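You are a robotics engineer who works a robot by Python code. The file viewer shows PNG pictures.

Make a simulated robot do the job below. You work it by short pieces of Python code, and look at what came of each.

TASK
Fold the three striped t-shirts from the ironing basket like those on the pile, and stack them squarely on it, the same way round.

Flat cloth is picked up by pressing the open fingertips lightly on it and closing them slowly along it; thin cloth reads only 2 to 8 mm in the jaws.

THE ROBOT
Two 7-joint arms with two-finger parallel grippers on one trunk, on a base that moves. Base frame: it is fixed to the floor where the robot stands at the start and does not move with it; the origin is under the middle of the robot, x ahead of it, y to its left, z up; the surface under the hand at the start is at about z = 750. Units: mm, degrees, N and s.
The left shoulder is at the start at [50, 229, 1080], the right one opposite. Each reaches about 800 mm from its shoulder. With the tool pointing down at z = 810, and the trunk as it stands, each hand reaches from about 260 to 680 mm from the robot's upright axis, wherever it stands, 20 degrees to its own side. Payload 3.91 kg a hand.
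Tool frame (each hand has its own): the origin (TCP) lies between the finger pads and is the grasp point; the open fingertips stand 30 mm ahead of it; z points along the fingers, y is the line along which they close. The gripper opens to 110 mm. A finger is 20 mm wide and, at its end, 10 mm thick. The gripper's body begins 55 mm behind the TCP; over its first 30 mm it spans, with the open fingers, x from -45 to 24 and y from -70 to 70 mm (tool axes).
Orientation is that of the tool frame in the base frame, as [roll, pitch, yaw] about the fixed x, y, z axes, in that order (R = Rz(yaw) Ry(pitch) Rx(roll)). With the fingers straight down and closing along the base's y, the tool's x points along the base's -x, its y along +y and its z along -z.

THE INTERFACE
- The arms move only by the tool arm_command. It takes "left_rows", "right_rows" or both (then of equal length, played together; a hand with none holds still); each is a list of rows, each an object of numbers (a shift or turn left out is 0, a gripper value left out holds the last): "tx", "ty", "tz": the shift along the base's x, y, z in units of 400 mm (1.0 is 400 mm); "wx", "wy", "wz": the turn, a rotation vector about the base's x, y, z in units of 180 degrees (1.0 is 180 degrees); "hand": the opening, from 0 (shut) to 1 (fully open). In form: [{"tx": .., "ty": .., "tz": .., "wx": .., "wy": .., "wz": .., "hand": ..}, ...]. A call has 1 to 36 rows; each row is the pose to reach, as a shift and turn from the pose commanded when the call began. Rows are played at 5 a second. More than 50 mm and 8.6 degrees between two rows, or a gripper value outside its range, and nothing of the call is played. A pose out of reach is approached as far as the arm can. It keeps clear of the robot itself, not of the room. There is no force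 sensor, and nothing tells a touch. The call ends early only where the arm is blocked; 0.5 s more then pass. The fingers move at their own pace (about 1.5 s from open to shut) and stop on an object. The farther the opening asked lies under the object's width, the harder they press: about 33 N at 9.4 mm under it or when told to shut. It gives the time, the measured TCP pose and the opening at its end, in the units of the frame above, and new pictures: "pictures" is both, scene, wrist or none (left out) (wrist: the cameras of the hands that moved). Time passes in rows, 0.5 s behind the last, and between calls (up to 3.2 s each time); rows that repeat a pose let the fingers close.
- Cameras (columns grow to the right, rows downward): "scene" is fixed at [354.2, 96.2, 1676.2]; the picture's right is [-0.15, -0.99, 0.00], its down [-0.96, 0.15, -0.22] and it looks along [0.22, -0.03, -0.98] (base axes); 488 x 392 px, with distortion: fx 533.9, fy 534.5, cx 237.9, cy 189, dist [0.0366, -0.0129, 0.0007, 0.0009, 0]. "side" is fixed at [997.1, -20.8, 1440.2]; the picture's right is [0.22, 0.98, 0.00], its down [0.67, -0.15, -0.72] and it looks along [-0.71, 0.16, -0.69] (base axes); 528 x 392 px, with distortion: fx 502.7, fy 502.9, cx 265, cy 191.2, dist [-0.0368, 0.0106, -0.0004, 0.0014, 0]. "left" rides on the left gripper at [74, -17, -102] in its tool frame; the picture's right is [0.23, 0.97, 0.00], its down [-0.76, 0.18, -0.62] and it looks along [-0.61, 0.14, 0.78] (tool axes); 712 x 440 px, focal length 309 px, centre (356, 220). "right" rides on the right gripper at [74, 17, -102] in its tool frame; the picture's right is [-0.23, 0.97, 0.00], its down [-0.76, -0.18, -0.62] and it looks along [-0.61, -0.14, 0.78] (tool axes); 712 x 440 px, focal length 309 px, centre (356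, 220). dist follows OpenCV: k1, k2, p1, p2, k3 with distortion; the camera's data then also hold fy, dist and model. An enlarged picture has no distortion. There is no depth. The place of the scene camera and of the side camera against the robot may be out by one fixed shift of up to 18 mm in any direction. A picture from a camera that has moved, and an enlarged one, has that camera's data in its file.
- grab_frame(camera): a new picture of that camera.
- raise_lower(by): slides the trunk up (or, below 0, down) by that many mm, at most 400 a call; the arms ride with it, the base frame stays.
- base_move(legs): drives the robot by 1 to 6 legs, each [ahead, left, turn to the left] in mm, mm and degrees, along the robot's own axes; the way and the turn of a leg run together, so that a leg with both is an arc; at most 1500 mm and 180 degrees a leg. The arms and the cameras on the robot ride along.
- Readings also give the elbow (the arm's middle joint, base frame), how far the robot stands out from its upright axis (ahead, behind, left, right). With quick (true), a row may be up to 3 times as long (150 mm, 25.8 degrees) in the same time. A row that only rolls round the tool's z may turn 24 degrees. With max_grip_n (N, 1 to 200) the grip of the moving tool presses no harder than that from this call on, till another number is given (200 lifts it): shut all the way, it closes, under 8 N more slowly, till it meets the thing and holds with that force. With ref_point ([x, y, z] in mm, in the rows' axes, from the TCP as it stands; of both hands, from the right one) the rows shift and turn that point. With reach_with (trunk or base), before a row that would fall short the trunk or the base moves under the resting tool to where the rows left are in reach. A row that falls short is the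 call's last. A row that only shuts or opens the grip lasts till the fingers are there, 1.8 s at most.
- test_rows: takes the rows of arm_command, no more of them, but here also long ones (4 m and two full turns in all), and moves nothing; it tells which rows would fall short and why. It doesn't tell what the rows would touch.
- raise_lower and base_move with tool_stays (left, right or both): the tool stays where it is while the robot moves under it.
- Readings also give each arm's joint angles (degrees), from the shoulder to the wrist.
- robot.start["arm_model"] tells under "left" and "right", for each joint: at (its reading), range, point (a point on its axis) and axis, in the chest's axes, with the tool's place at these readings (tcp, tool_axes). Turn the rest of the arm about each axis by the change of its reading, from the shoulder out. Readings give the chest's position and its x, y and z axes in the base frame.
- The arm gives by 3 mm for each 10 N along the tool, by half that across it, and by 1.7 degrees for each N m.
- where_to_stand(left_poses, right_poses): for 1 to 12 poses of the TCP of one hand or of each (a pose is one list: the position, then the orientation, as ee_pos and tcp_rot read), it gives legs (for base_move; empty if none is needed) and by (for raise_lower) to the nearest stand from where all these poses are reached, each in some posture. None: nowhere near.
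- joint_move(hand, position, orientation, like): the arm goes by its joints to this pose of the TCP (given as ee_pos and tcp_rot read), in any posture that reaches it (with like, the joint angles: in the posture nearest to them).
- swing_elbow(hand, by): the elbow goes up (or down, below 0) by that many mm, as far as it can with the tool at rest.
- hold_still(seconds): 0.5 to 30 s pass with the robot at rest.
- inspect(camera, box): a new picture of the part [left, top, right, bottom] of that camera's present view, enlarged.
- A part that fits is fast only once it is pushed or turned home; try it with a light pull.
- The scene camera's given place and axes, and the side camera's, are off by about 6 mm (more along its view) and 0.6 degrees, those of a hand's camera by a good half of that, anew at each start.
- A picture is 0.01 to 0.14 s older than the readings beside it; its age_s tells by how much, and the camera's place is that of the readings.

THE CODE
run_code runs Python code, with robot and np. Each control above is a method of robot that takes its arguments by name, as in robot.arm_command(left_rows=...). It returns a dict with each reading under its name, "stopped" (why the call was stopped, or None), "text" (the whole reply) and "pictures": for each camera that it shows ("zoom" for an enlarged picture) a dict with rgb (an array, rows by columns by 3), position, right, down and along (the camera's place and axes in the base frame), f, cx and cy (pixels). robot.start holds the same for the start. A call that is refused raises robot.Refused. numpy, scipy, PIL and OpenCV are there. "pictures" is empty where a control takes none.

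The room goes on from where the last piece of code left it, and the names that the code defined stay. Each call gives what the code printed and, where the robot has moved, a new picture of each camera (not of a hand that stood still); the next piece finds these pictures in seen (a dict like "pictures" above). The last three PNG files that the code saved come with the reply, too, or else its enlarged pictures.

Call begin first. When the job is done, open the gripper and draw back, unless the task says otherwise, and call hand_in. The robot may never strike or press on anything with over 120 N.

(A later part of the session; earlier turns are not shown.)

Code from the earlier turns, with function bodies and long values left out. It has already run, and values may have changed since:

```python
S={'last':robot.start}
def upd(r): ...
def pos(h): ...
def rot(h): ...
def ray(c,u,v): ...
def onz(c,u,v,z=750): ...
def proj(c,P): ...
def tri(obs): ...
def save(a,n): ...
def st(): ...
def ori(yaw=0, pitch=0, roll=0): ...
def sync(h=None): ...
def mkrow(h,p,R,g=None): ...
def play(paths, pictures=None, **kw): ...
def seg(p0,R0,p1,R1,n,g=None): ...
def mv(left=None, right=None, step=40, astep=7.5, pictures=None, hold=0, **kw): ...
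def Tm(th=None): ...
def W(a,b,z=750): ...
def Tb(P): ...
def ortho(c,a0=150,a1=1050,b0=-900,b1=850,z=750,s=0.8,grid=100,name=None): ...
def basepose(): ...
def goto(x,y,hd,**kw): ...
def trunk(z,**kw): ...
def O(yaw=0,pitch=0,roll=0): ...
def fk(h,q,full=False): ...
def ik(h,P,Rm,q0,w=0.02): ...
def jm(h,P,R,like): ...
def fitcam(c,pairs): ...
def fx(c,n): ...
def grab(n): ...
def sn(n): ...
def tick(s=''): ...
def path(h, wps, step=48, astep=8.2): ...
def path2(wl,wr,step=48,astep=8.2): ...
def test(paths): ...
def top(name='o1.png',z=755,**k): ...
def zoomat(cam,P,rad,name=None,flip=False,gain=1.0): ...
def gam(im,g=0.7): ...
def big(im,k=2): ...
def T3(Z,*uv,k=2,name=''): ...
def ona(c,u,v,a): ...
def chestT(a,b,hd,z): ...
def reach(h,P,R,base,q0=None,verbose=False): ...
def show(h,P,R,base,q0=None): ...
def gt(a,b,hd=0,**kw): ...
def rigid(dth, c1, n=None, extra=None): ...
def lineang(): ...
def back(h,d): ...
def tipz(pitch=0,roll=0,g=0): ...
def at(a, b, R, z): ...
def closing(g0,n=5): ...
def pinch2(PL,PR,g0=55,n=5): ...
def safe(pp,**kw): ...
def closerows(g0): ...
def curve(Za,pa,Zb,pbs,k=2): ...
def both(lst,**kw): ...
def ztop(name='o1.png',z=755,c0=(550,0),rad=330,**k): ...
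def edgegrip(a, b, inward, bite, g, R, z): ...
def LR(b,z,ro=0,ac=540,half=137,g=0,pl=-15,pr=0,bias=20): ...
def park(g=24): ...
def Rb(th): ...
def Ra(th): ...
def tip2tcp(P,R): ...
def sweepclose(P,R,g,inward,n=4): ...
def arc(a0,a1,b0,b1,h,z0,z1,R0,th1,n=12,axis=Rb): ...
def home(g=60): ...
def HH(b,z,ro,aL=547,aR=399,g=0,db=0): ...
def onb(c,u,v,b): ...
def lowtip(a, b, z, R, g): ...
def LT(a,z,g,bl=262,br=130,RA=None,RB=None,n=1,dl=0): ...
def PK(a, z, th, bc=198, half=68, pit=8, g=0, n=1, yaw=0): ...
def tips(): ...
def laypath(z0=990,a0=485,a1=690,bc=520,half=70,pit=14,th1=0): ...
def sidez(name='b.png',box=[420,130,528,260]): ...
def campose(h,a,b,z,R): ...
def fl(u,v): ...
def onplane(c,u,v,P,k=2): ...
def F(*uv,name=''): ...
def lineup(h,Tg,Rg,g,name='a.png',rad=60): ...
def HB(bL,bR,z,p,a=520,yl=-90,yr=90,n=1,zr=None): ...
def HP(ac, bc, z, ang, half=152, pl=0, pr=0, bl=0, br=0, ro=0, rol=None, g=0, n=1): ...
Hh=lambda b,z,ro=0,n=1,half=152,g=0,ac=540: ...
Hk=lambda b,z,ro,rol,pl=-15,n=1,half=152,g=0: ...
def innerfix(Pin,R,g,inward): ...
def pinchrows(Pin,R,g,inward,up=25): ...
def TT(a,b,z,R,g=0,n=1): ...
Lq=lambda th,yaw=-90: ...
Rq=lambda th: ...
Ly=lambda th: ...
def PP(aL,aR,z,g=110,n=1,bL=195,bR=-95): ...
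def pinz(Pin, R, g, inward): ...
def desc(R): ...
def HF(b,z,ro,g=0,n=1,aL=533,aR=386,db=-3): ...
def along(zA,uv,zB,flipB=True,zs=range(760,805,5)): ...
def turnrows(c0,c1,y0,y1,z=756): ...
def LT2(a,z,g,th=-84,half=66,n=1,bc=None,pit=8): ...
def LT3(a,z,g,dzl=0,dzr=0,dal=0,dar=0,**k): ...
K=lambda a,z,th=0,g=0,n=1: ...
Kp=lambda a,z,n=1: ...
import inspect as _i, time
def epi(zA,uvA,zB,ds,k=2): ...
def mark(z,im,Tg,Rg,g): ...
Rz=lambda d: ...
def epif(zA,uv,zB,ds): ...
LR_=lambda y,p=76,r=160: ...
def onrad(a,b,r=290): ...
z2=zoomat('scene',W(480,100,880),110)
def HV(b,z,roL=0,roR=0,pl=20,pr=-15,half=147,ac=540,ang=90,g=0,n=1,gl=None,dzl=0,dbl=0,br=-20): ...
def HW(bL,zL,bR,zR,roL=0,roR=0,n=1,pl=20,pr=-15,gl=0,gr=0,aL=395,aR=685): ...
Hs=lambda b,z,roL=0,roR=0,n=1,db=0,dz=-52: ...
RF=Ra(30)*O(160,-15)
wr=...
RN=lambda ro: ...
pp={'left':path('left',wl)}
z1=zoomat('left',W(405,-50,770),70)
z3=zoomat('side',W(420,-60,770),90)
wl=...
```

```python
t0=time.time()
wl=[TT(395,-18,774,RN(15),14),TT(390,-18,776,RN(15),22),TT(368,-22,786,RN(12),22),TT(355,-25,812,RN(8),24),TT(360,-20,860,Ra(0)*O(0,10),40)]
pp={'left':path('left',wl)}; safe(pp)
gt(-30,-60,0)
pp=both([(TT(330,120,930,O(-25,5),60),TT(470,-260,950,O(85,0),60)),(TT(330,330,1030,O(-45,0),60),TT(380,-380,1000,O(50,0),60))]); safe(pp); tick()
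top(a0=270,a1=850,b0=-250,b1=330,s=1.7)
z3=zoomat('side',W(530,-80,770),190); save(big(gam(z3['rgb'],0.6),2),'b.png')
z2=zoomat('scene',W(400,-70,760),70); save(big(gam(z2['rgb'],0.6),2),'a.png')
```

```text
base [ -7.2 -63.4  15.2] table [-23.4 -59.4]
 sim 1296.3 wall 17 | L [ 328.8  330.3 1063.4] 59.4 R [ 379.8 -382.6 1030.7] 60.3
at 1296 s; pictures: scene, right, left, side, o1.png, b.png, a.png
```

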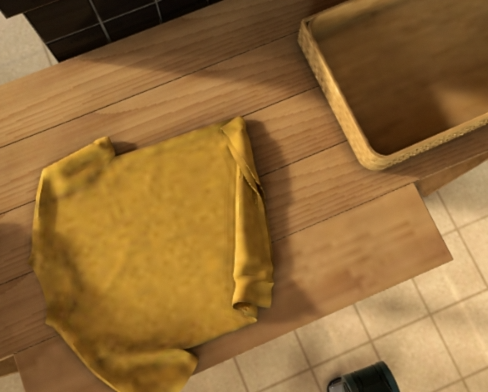

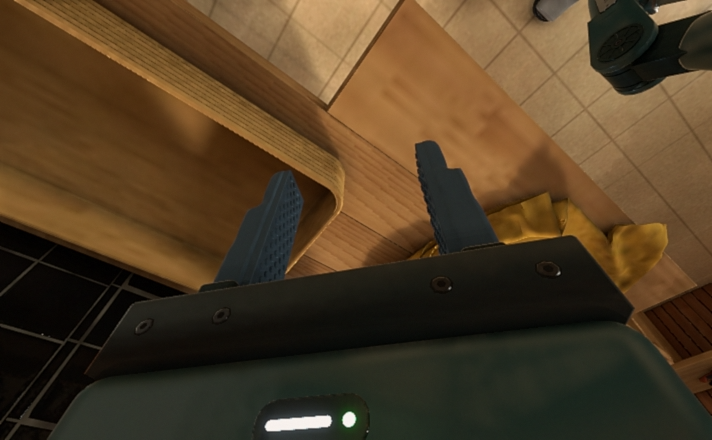

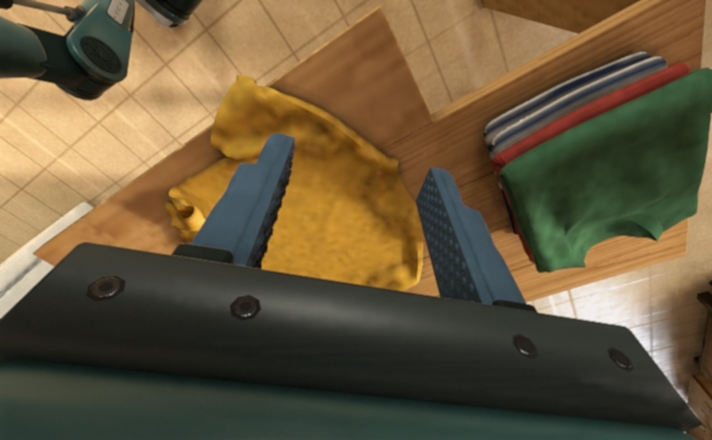

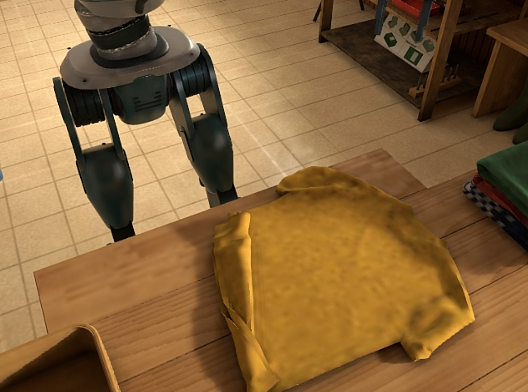

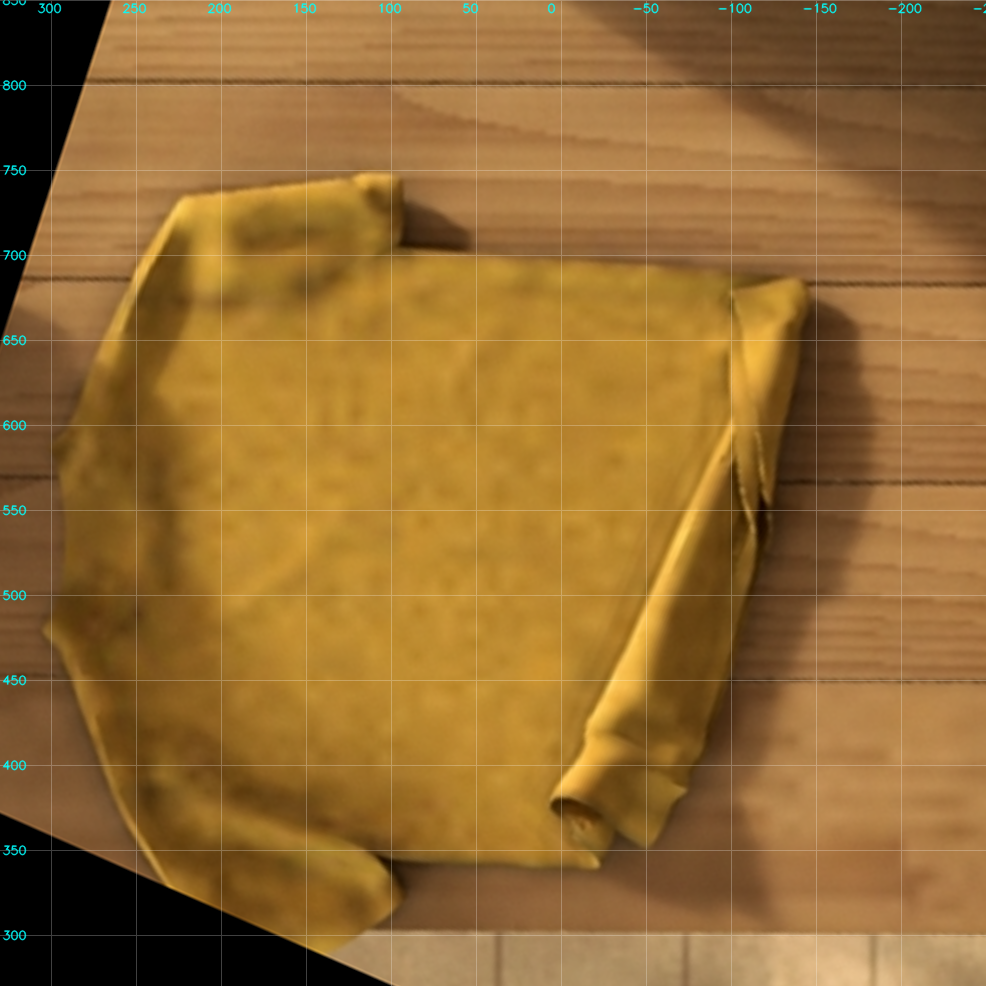

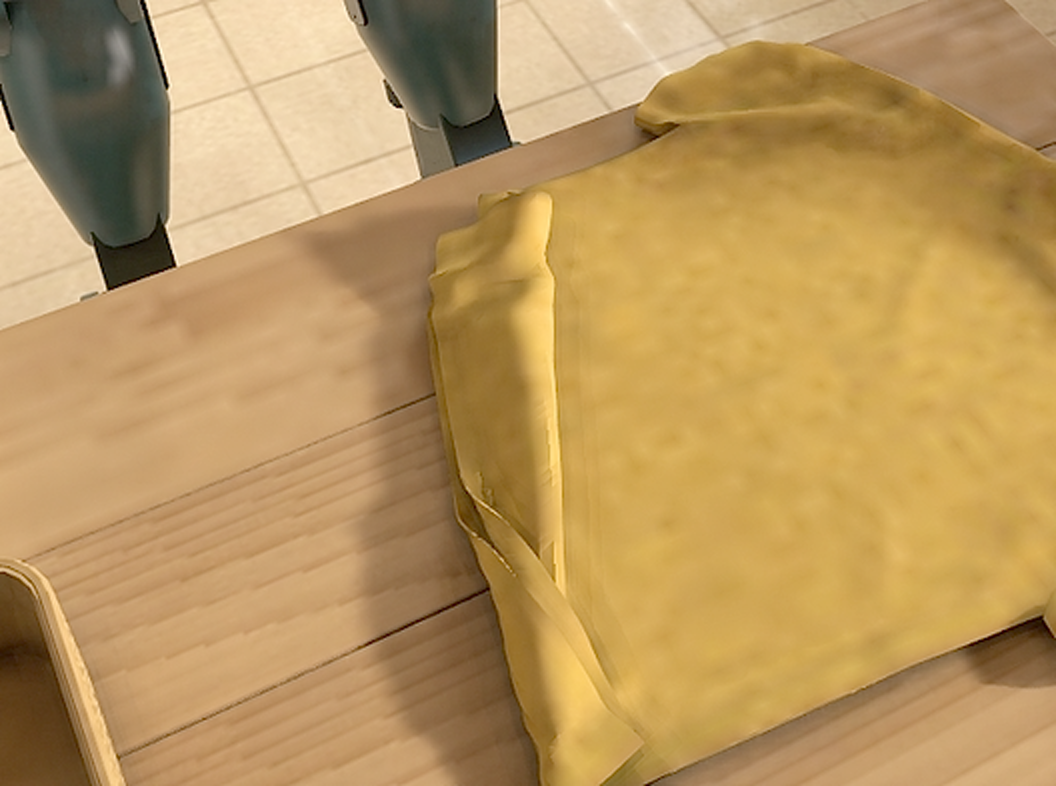

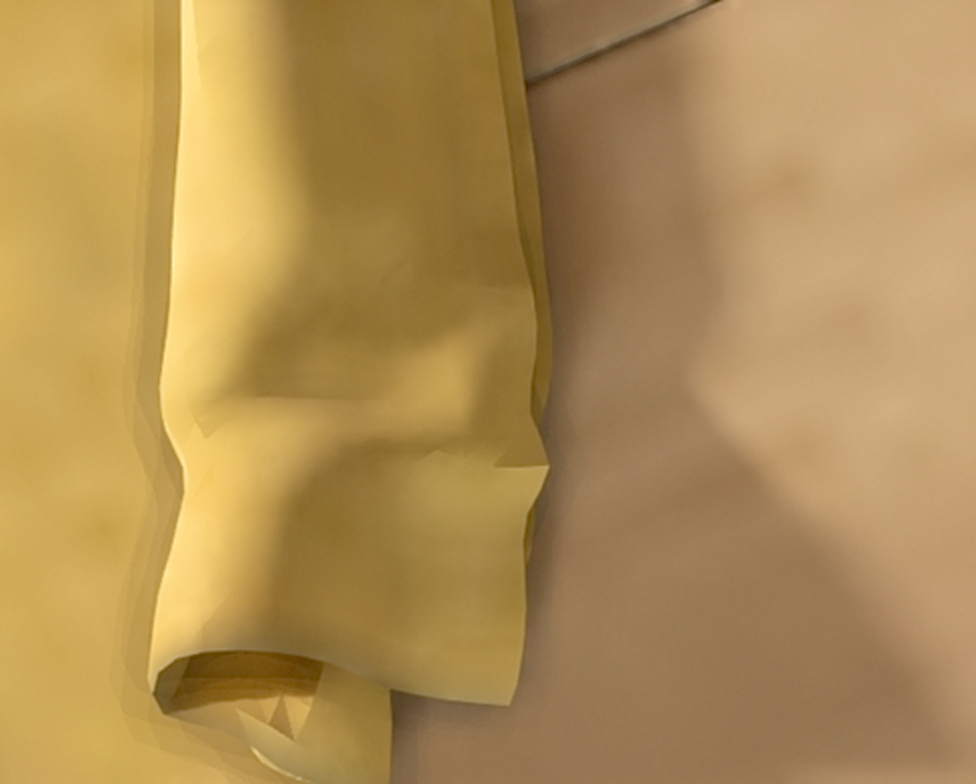

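```python
t0=time.time()
trunk(1170)
Rp=O(-22,6); Pin=W(379,-44,752.0)
wr=[TT(380,-200,900,O(10,5),44),(innerfix(Pin,Rp,44,68)+[0,0,60],Rp,44)]+pinchrows(Pin,Rp,44,68)
wr+=[TT(376,-52,768,Rp,0,2)]
pp={'right':path('right',wr)}; test(pp); safe(pp); tick()
z1=zoomat('right',W(378,-45,765),55); save(big(gam(z1['rgb'][::-1,::-1],0.6),2),'a.png')
```

```text
every row is in reach
 sim 1301.9 wall 23 | L [ 329.9  330.3 1033.8] 59.4 R [371.9 -50.  795.8] 2.6
at 1302 s; pictures: scene, right, left, side, a.png
```

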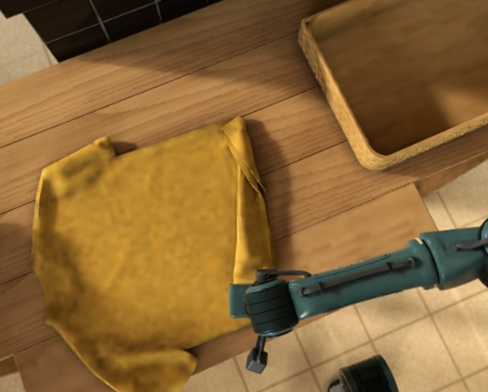

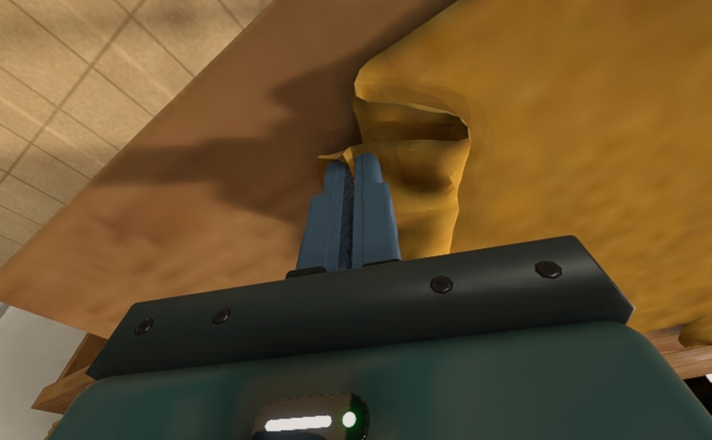

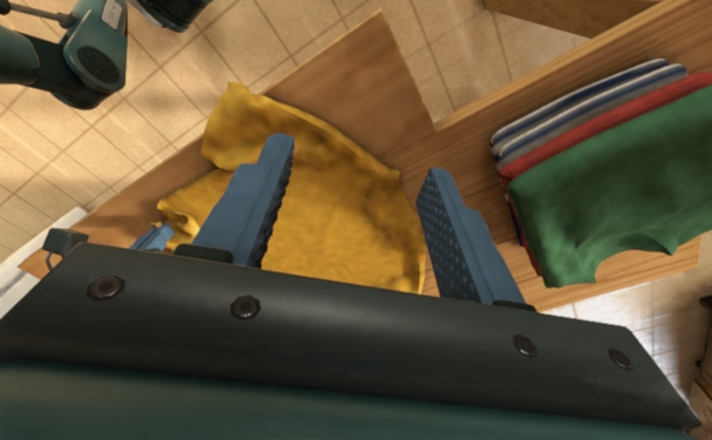

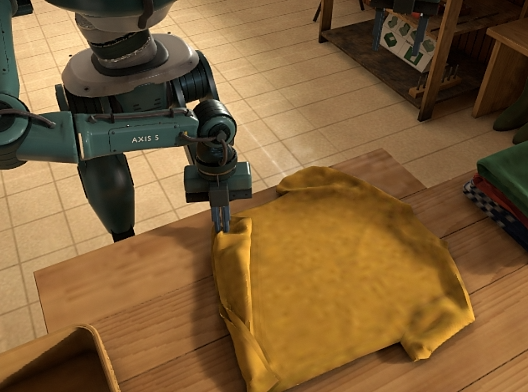

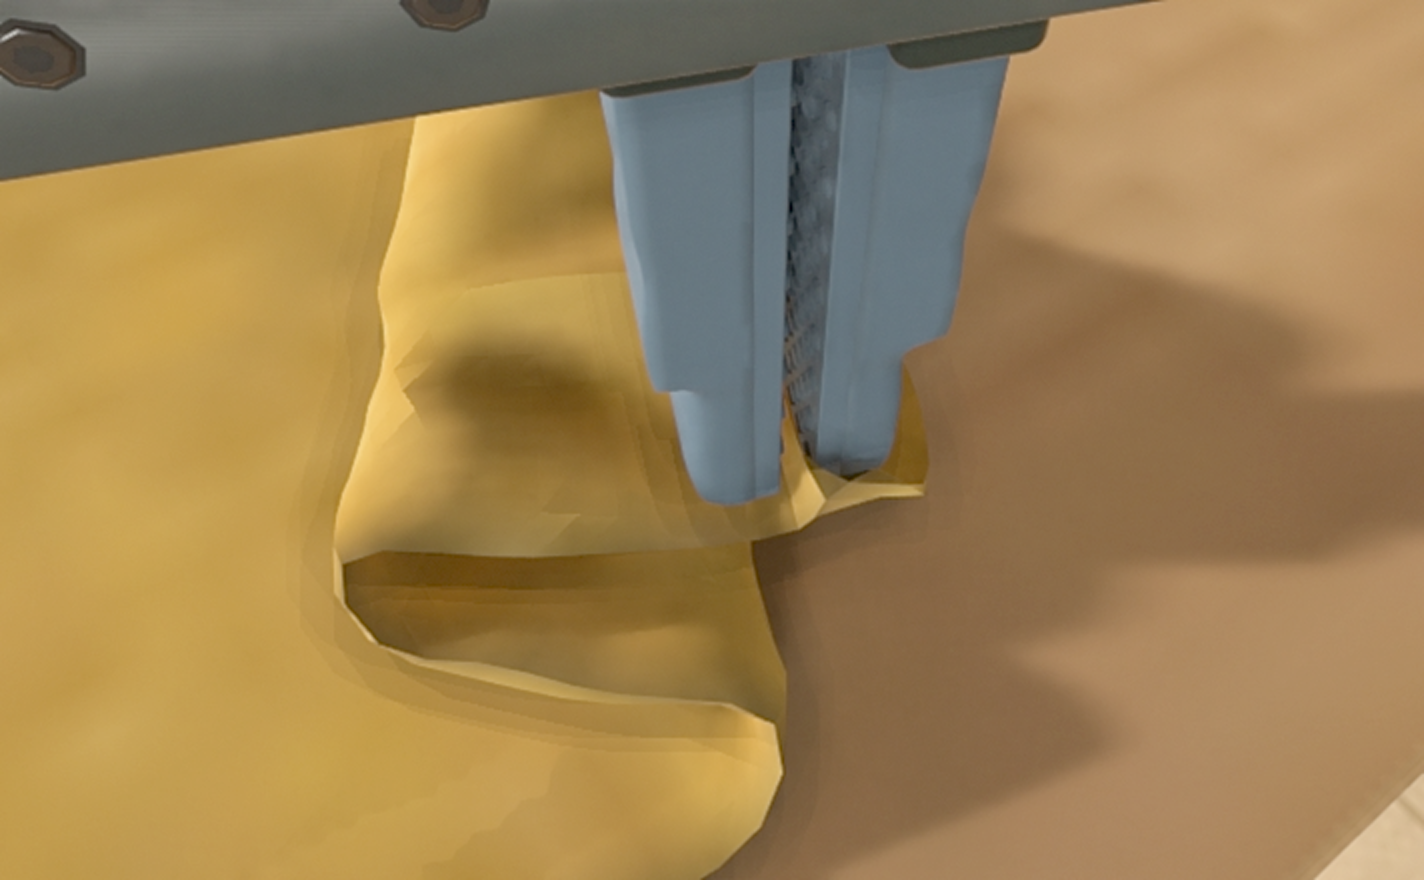

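```python
t0=time.time()
Rr2=lambda ro,y=0: Ra(ro)*O(y,6)
wr=[TT(374,-85,782,Rr2(5,-15),0,2),TT(368,-125,780,Rr2(15,-5),0,2),TT(363,-155,768,Rr2(25),0,2),TT(362,-163,760,Rr2(28),0,2)]
safe({'right':path('right',wr)}); top('o0.png',a0=270,a1=850,b0=-250,b1=330,s=1.2)
wr=[TT(362,-165,761,Rr2(28),12),TT(362,-174,764,Rr2(28),24),TT(362,-188,775,Rr2(26),28),TT(365,-205,830,Rr2(12),40),TT(400,-330,950,O(40,0),50)]
safe({'right':path('right',wr)}); tick()
top(a0=270,a1=850,b0=-250,b1=330,s=1.7)
z3=zoomat('side',W(600,-130,770),130); save(big(gam(z3['rgb'],0.6),2),'b.png')
```

```text
sim 1306.7 wall 29 | L [ 329.9  330.2 1033.6] 59.4 R [ 398.  -331.5  979.2] 50.1
at 1307 s; pictures: scene, right, side, o0.png, o1.png, b.png
```

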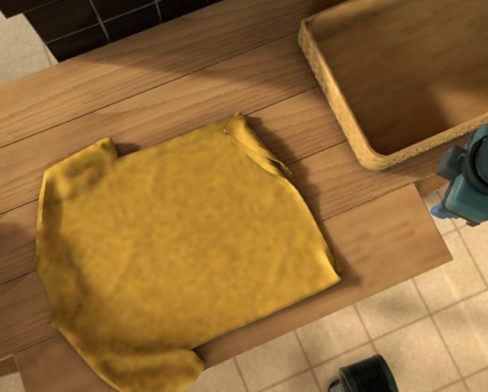

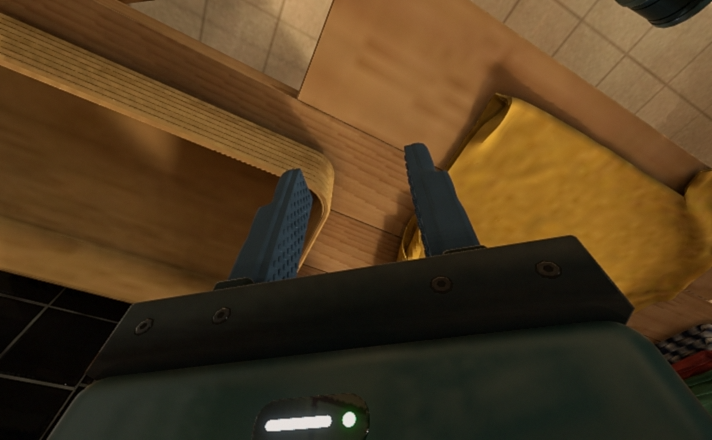

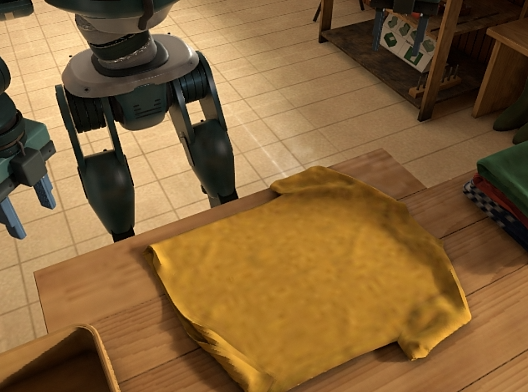

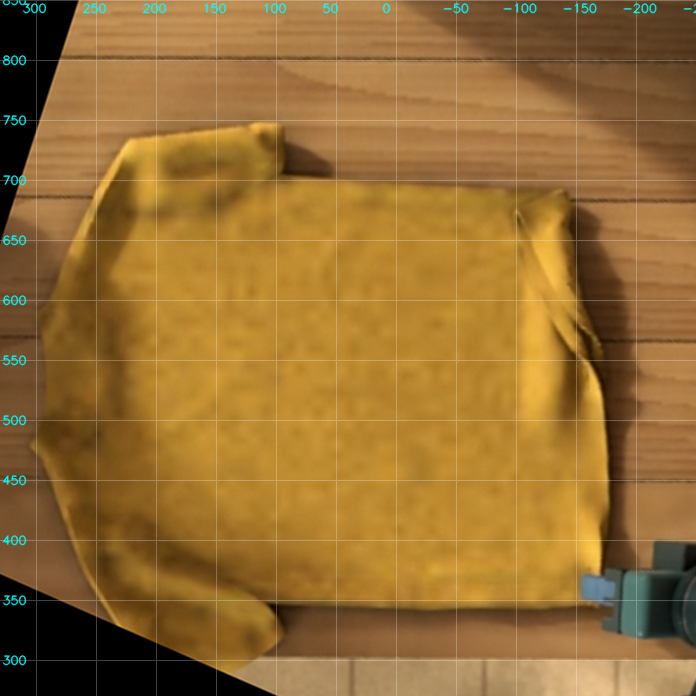

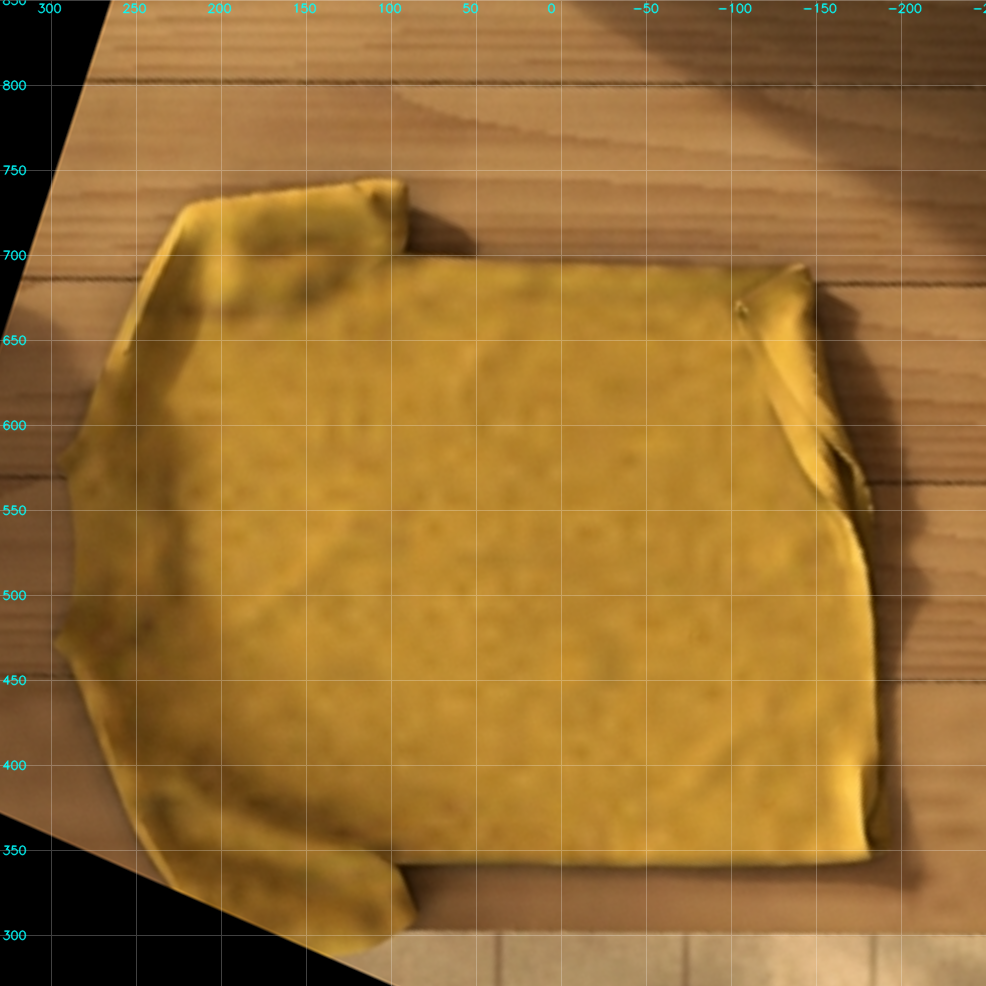

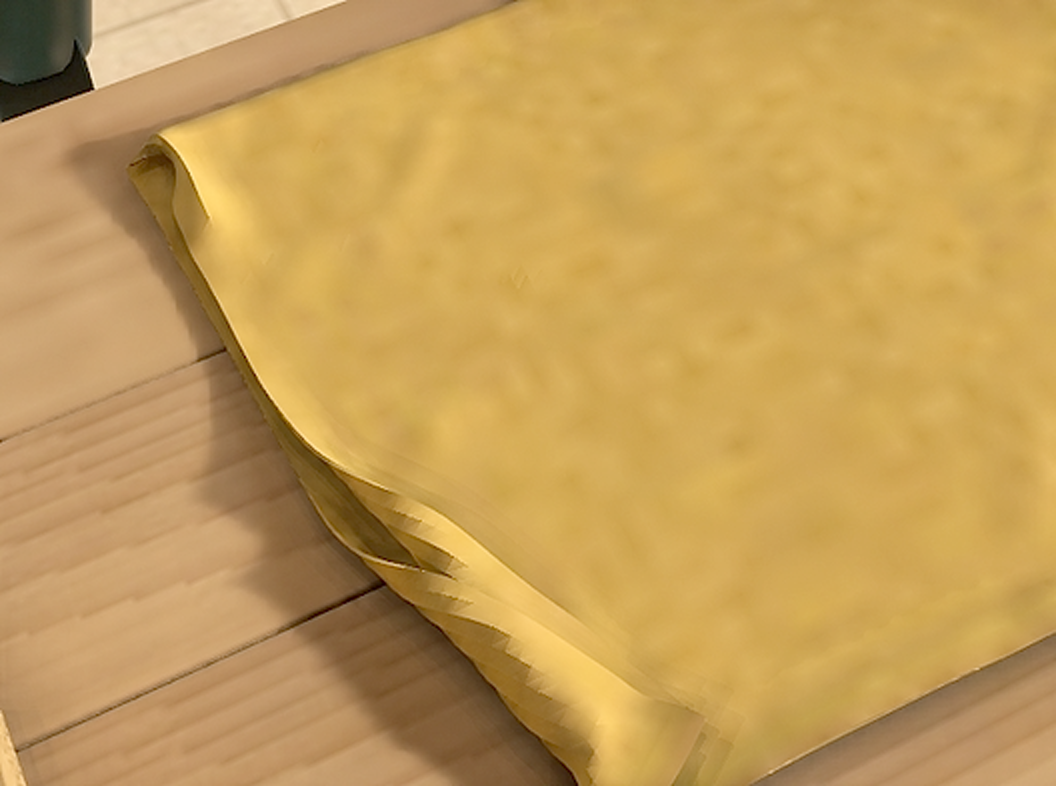

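```python
z2=zoomat('scene',W(640,-130,765),70); save(big(gam(z2['rgb'],0.6),2),'a.png')
z3=zoomat('side',W(640,-130,765),60); save(big(gam(z3['rgb'],0.6),2),'b.png'); Z=[z2,z3]
```

```text
at 1307 s; pictures: a.png, b.png
```

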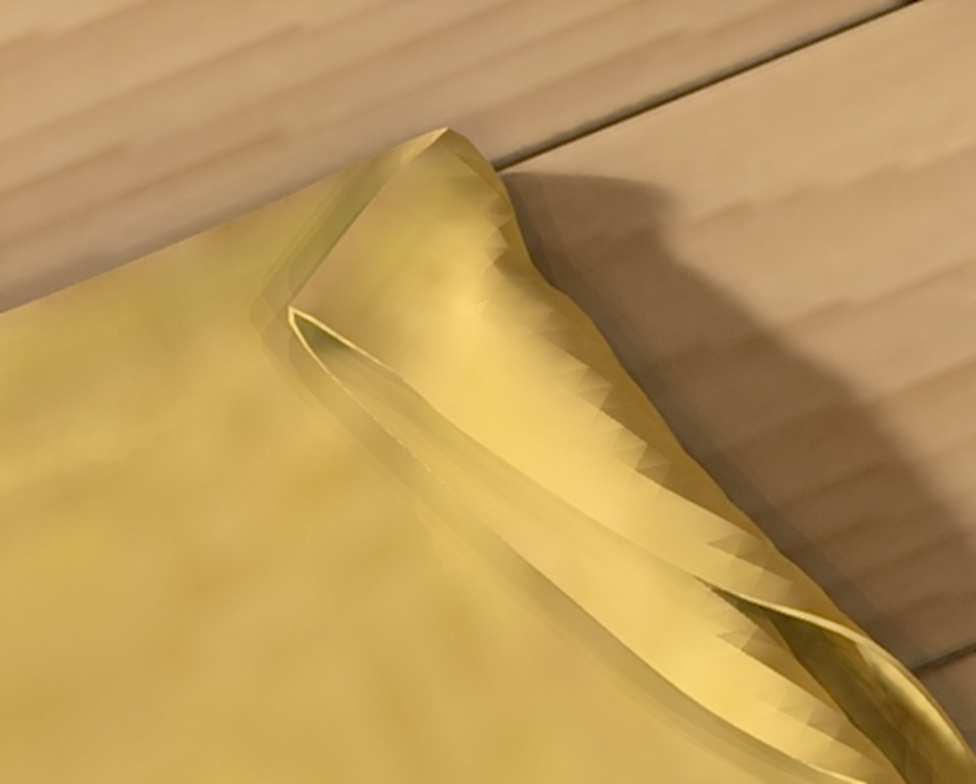

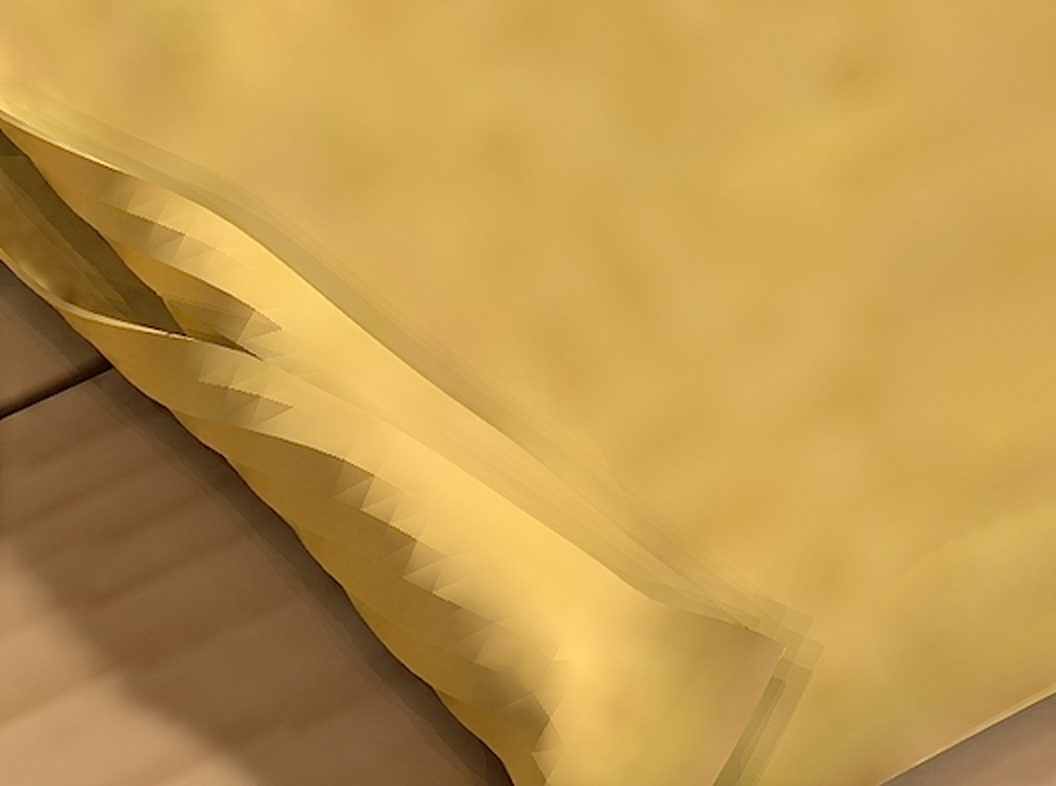

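```python
t0=time.time()
X=T3(Z,(290,308),(785,648),name='corner')
gt(70,-20,0); trunk(1130)
Rw=O(-72,32); Rh=O(15,0)
wl=[TT(520,150,900,O(-60,15),0),TT(655,-70,800,Rw,0),TT(658,-76,762,Rw,0,2)]
wr=[TT(470,-180,880,Rh,0),TT(490,-95,800,Rh,0),TT(490,-95,755,Rh,0,2)]
pp=path2(wl,wr); test(pp)
for w in (TT(672,-125,760,Rw,0),TT(688,-205,760,Rw,0)): show('left',w[0],w[1],(70,-20,0,1130),S['last']['left_joint angles'])
tick()
```

```text
corner [ 668.9 -102.   767.1] [1.1 1.1]
base [74.1 -2.8 14.9] table [ 70.9 -21.9]
every row is in reach
l [ 667. -110.  785.] err 0 clear 392 ext 591 [  74.   -4. -101.   37.  109.  -45.  -40.]
l [ 683. -190.  785.] err 25 clear 324 ext 611 [ 71. -23. -91.  11. 104. -48. -48.]
 sim 1309.3 wall 4 | L [430.2 362.9 993.7] 59.4 R [ 496.5 -299.8  939.4] 50.1
at 1309 s; pictures: scene, right, left, side
```

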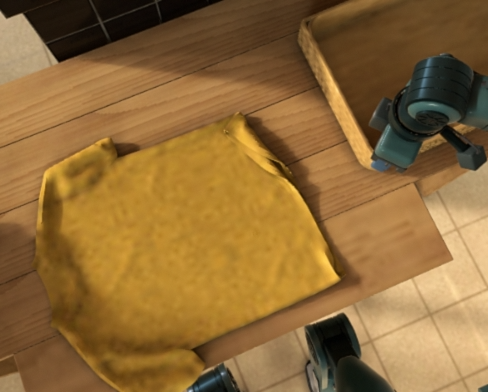

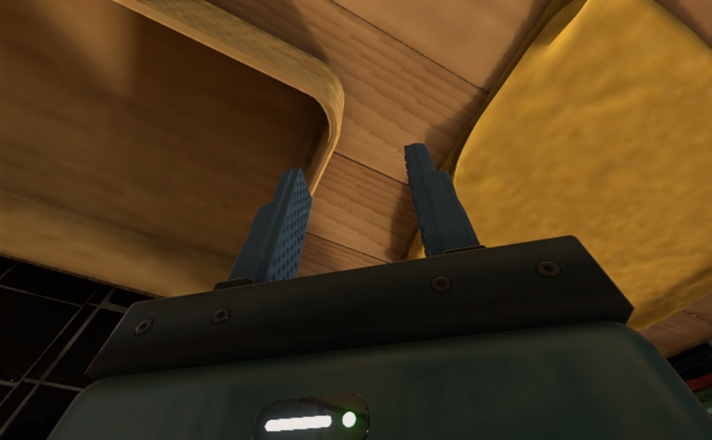

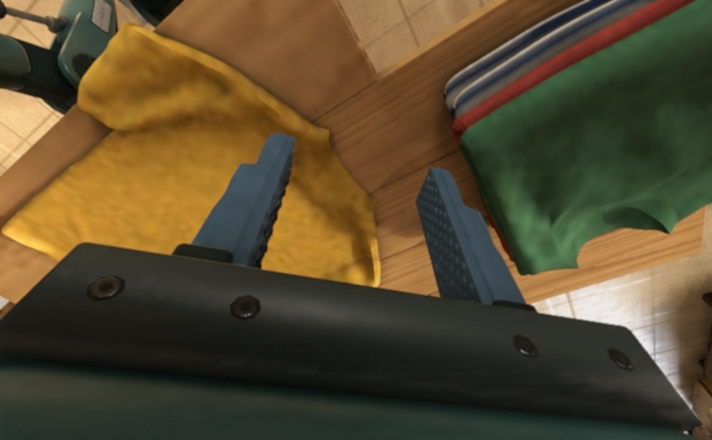

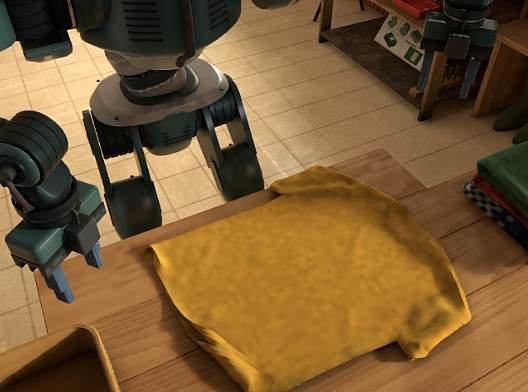

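```python
t0=time.time()
trunk(1180); gt(70,-125,0); trunk(1140)
wl=[TT(540,80,900,O(-60,15),0),TT(660,-72,800,Rw,0),TT(662,-80,763,Rw,0,2)]
wr=[TT(470,-200,880,Rh,0),TT(480,-105,800,Rh,0),TT(480,-105,755,Rh,0,2)]
safe(path2(wl,wr))
z1=zoomat('left',W(668,-105,765),55); save(gam(z1['rgb'][::-1,::-1],0.6),'c.png')
wl=[TT(668,-105,762,Rw,0,2),TT(674,-130,763,Rw,0,2),TT(679,-160,762,Rw,0,2),TT(682,-185,759,Rw,0,2),TT(684,-205,758,Rw,0,2),TT(684,-212,790,Rw,0),TT(670,-190,860,Rw,0)]
pp={'left':path('left',wl)}; test(pp); safe(pp); tick()
z3=zoomat('side',W(600,-150,765),110); save(big(gam(z3['rgb'],0.6),2),'b.png')
z1=zoomat('left',W(660,-170,765),80); save(gam(z1['rgb'][::-1,::-1],0.6),'a.png')
```

```text
base [ 101.4 -105.6   14.9] table [  70.6 -128.2]
every row is in reach
 sim 1319.6 wall 38 | L [ 666.2 -175.   887.3] 0.1 R [ 480.5 -103.6  787.5] 0.0
at 1320 s; pictures: scene, right, left, side, c.png, b.png, a.png
```

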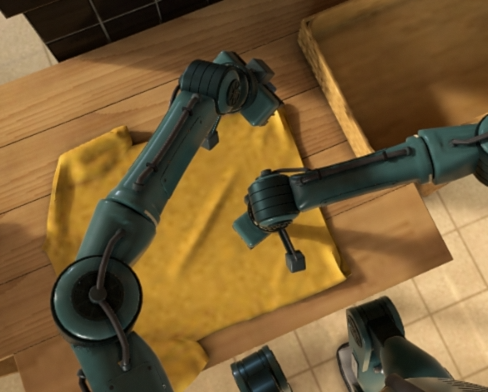

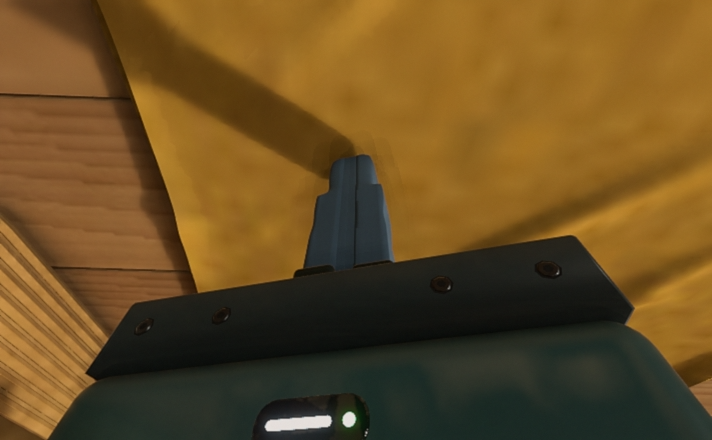

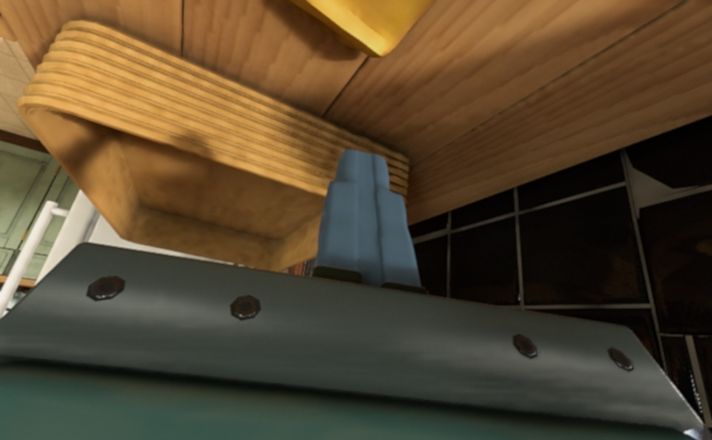

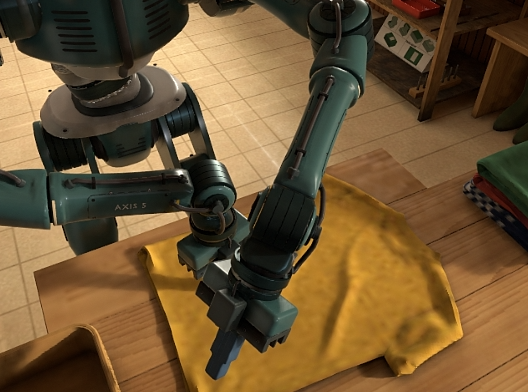

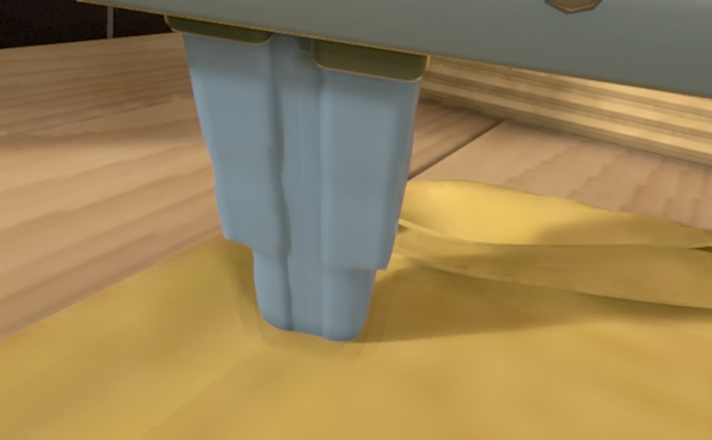

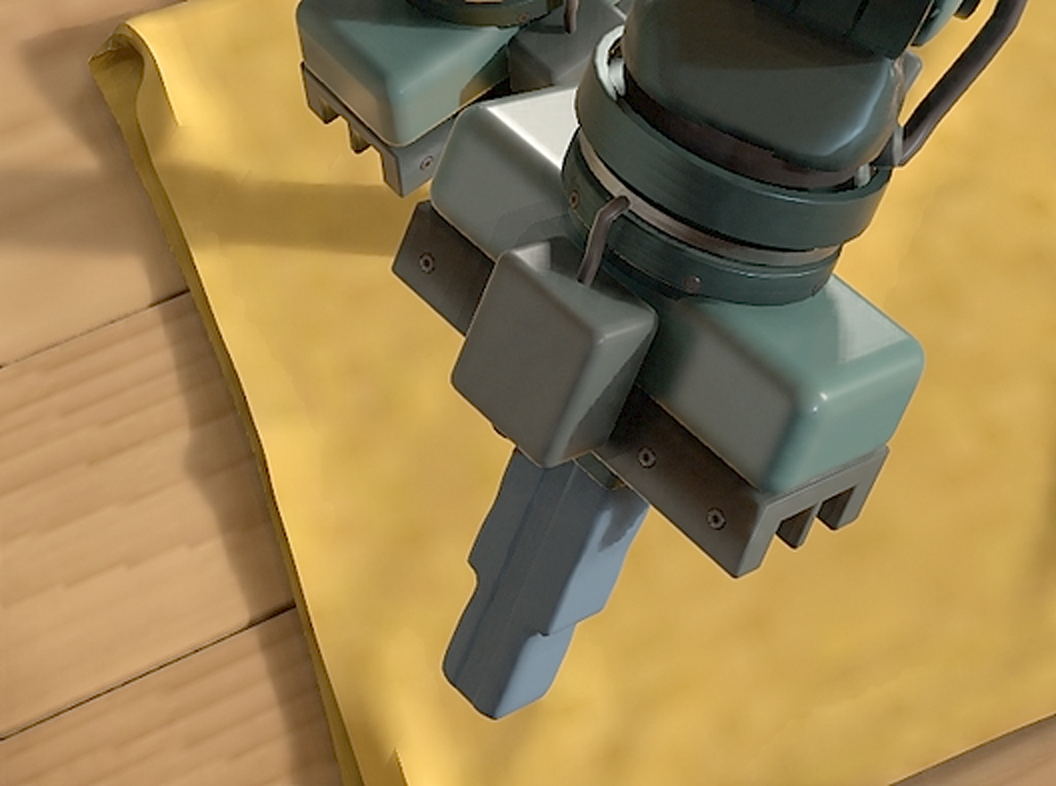

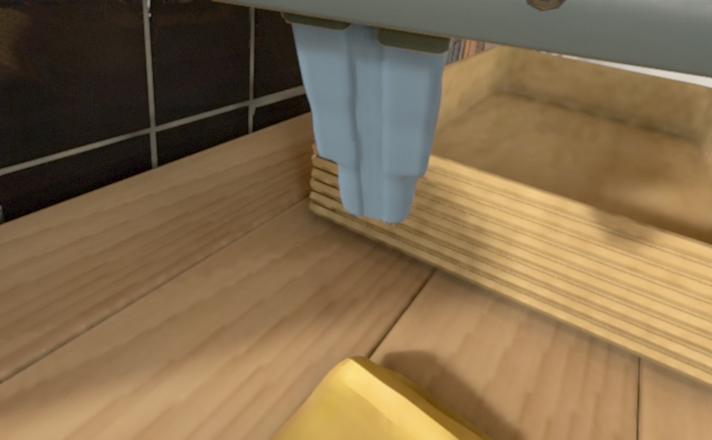

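```python
t0=time.time()
wl=[TT(620,-80,930,O(-65,20),30),TT(520,120,1000,O(-55,5),60),TT(430,300,1020,O(-45,0),60)]
wr=[TT(480,-105,830,Rh,0),TT(440,-250,950,O(25,0),60),TT(400,-420,1020,O(30,0),60)]
safe(path2(wl,wr)); trunk(1180); gt(-10,20,0)
safe(both([(TT(380,440,1040,O(-45,0),60),TT(330,-330,1040,O(30,0),60))])); tick()
top(a0=270,a1=850,b0=-280,b1=330,s=1.6)
z3=zoomat('side',W(540,30,770),250); save(big(gam(z3['rgb'],0.6),2),'b.png')
```

```text
base [-18.4  17.6  15.3] table [-13.2  21.8]
 sim 1327.3 wall 9 | L [ 380.4  438.5 1070.5] 59.8 R [ 327.  -328.7 1071. ] 59.3
at 1327 s; pictures: scene, right, left, side, o1.png, b.png
```

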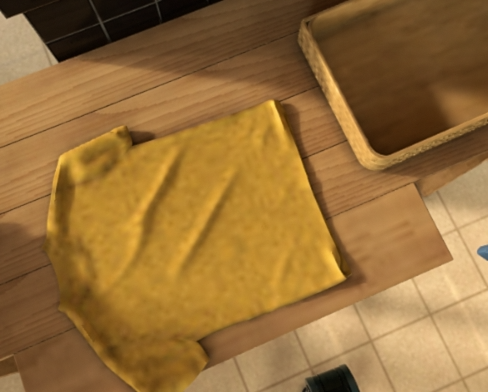

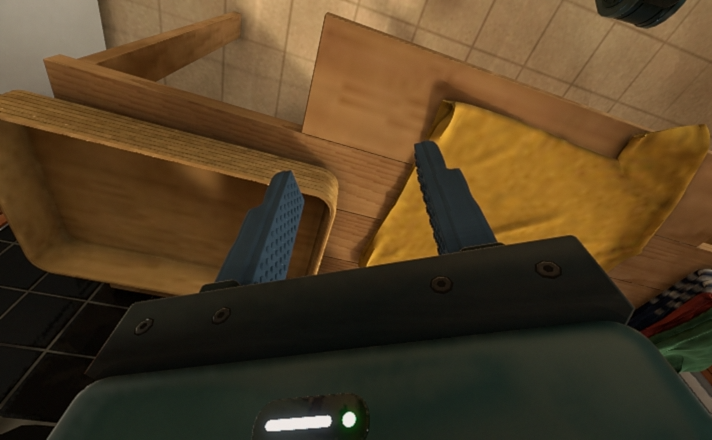

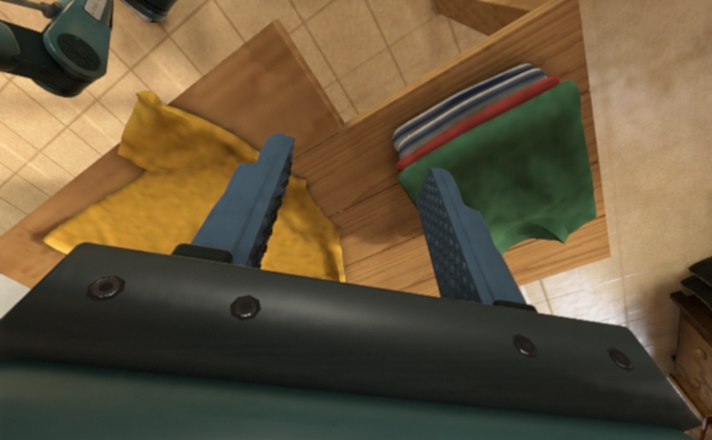

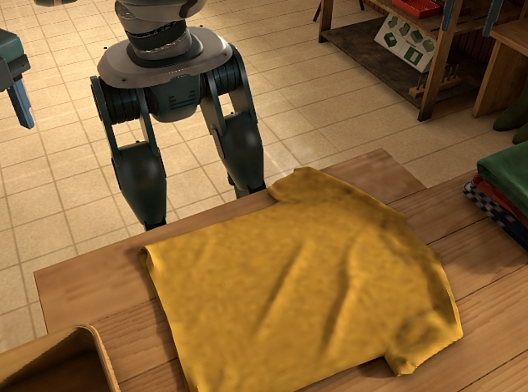

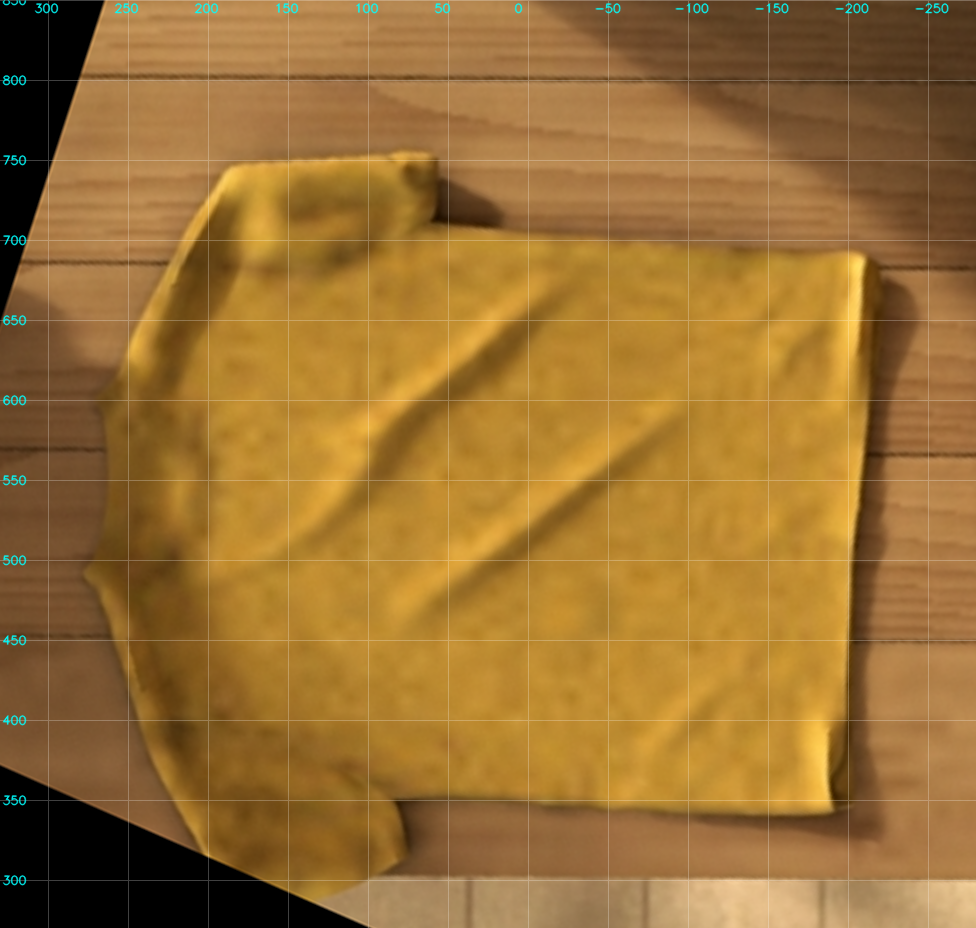

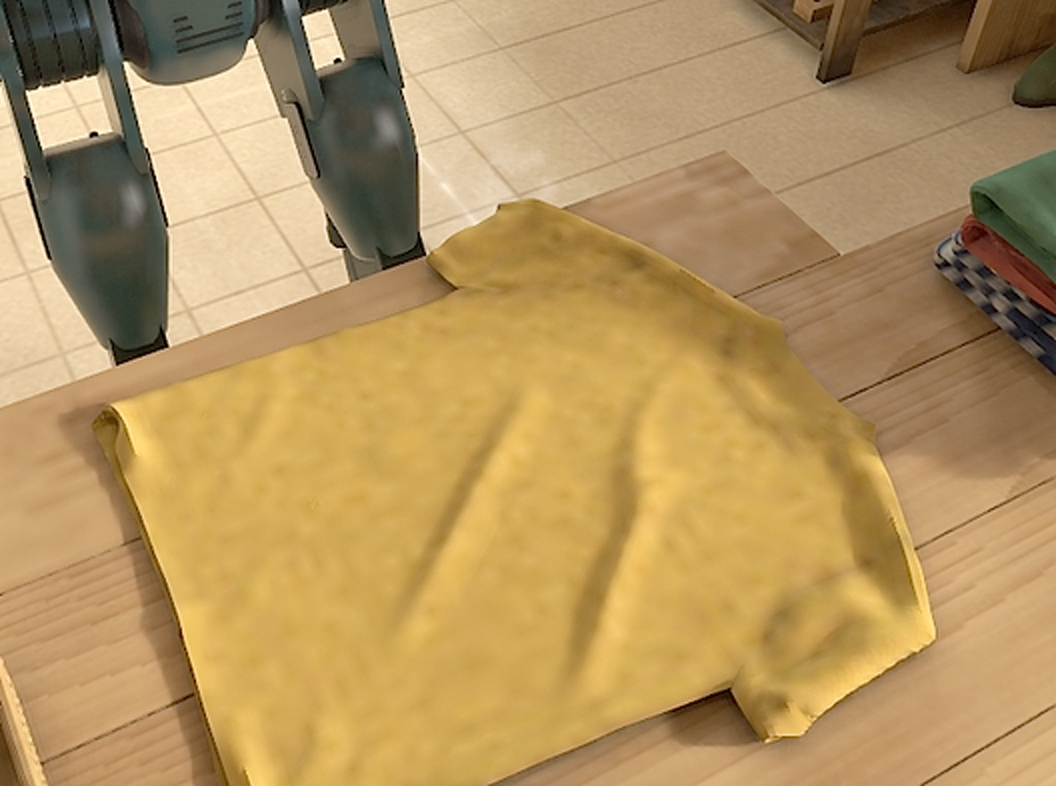

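```python
t0=time.time()
A=O(-10,0); B=O(10,0)
def PP(aL,aR,z,g=110,n=1,bL=165,bR=-110): return (TT(aL,bL,z,A,g,n),TT(aR,bR,z,B,g,n))
pp=both([PP(450,436,900),PP(450,436,790),PP(450,436,754,n=3)]); safe(pp); print(tips())
pp=both([PP(395,390,754,n=3),PP(340,343,754,n=3),PP(340,343,754)]); safe(pp); print(tips()); tick()
z3=zoomat('side',W(650,130,760),110); save(big(gam(z3['rgb'],0.6),2),'b.png')
top(a0=200,a1=800,b0=-280,b1=330,s=1.5)
```

```text
(array([447.7, 165.4, 753.6]), array([ 437.8, -107.7,  757.1]))
(array([339.3, 163.6, 754.3]), array([ 344.4, -112.9,  755.6]))
 sim 1332.2 wall 22 | L [339.3 163.6 784.3] 109.9 R [ 344.4 -113.   785.6] 109.8
at 1332 s; pictures: scene, right, left, side, b.png, o1.png
```

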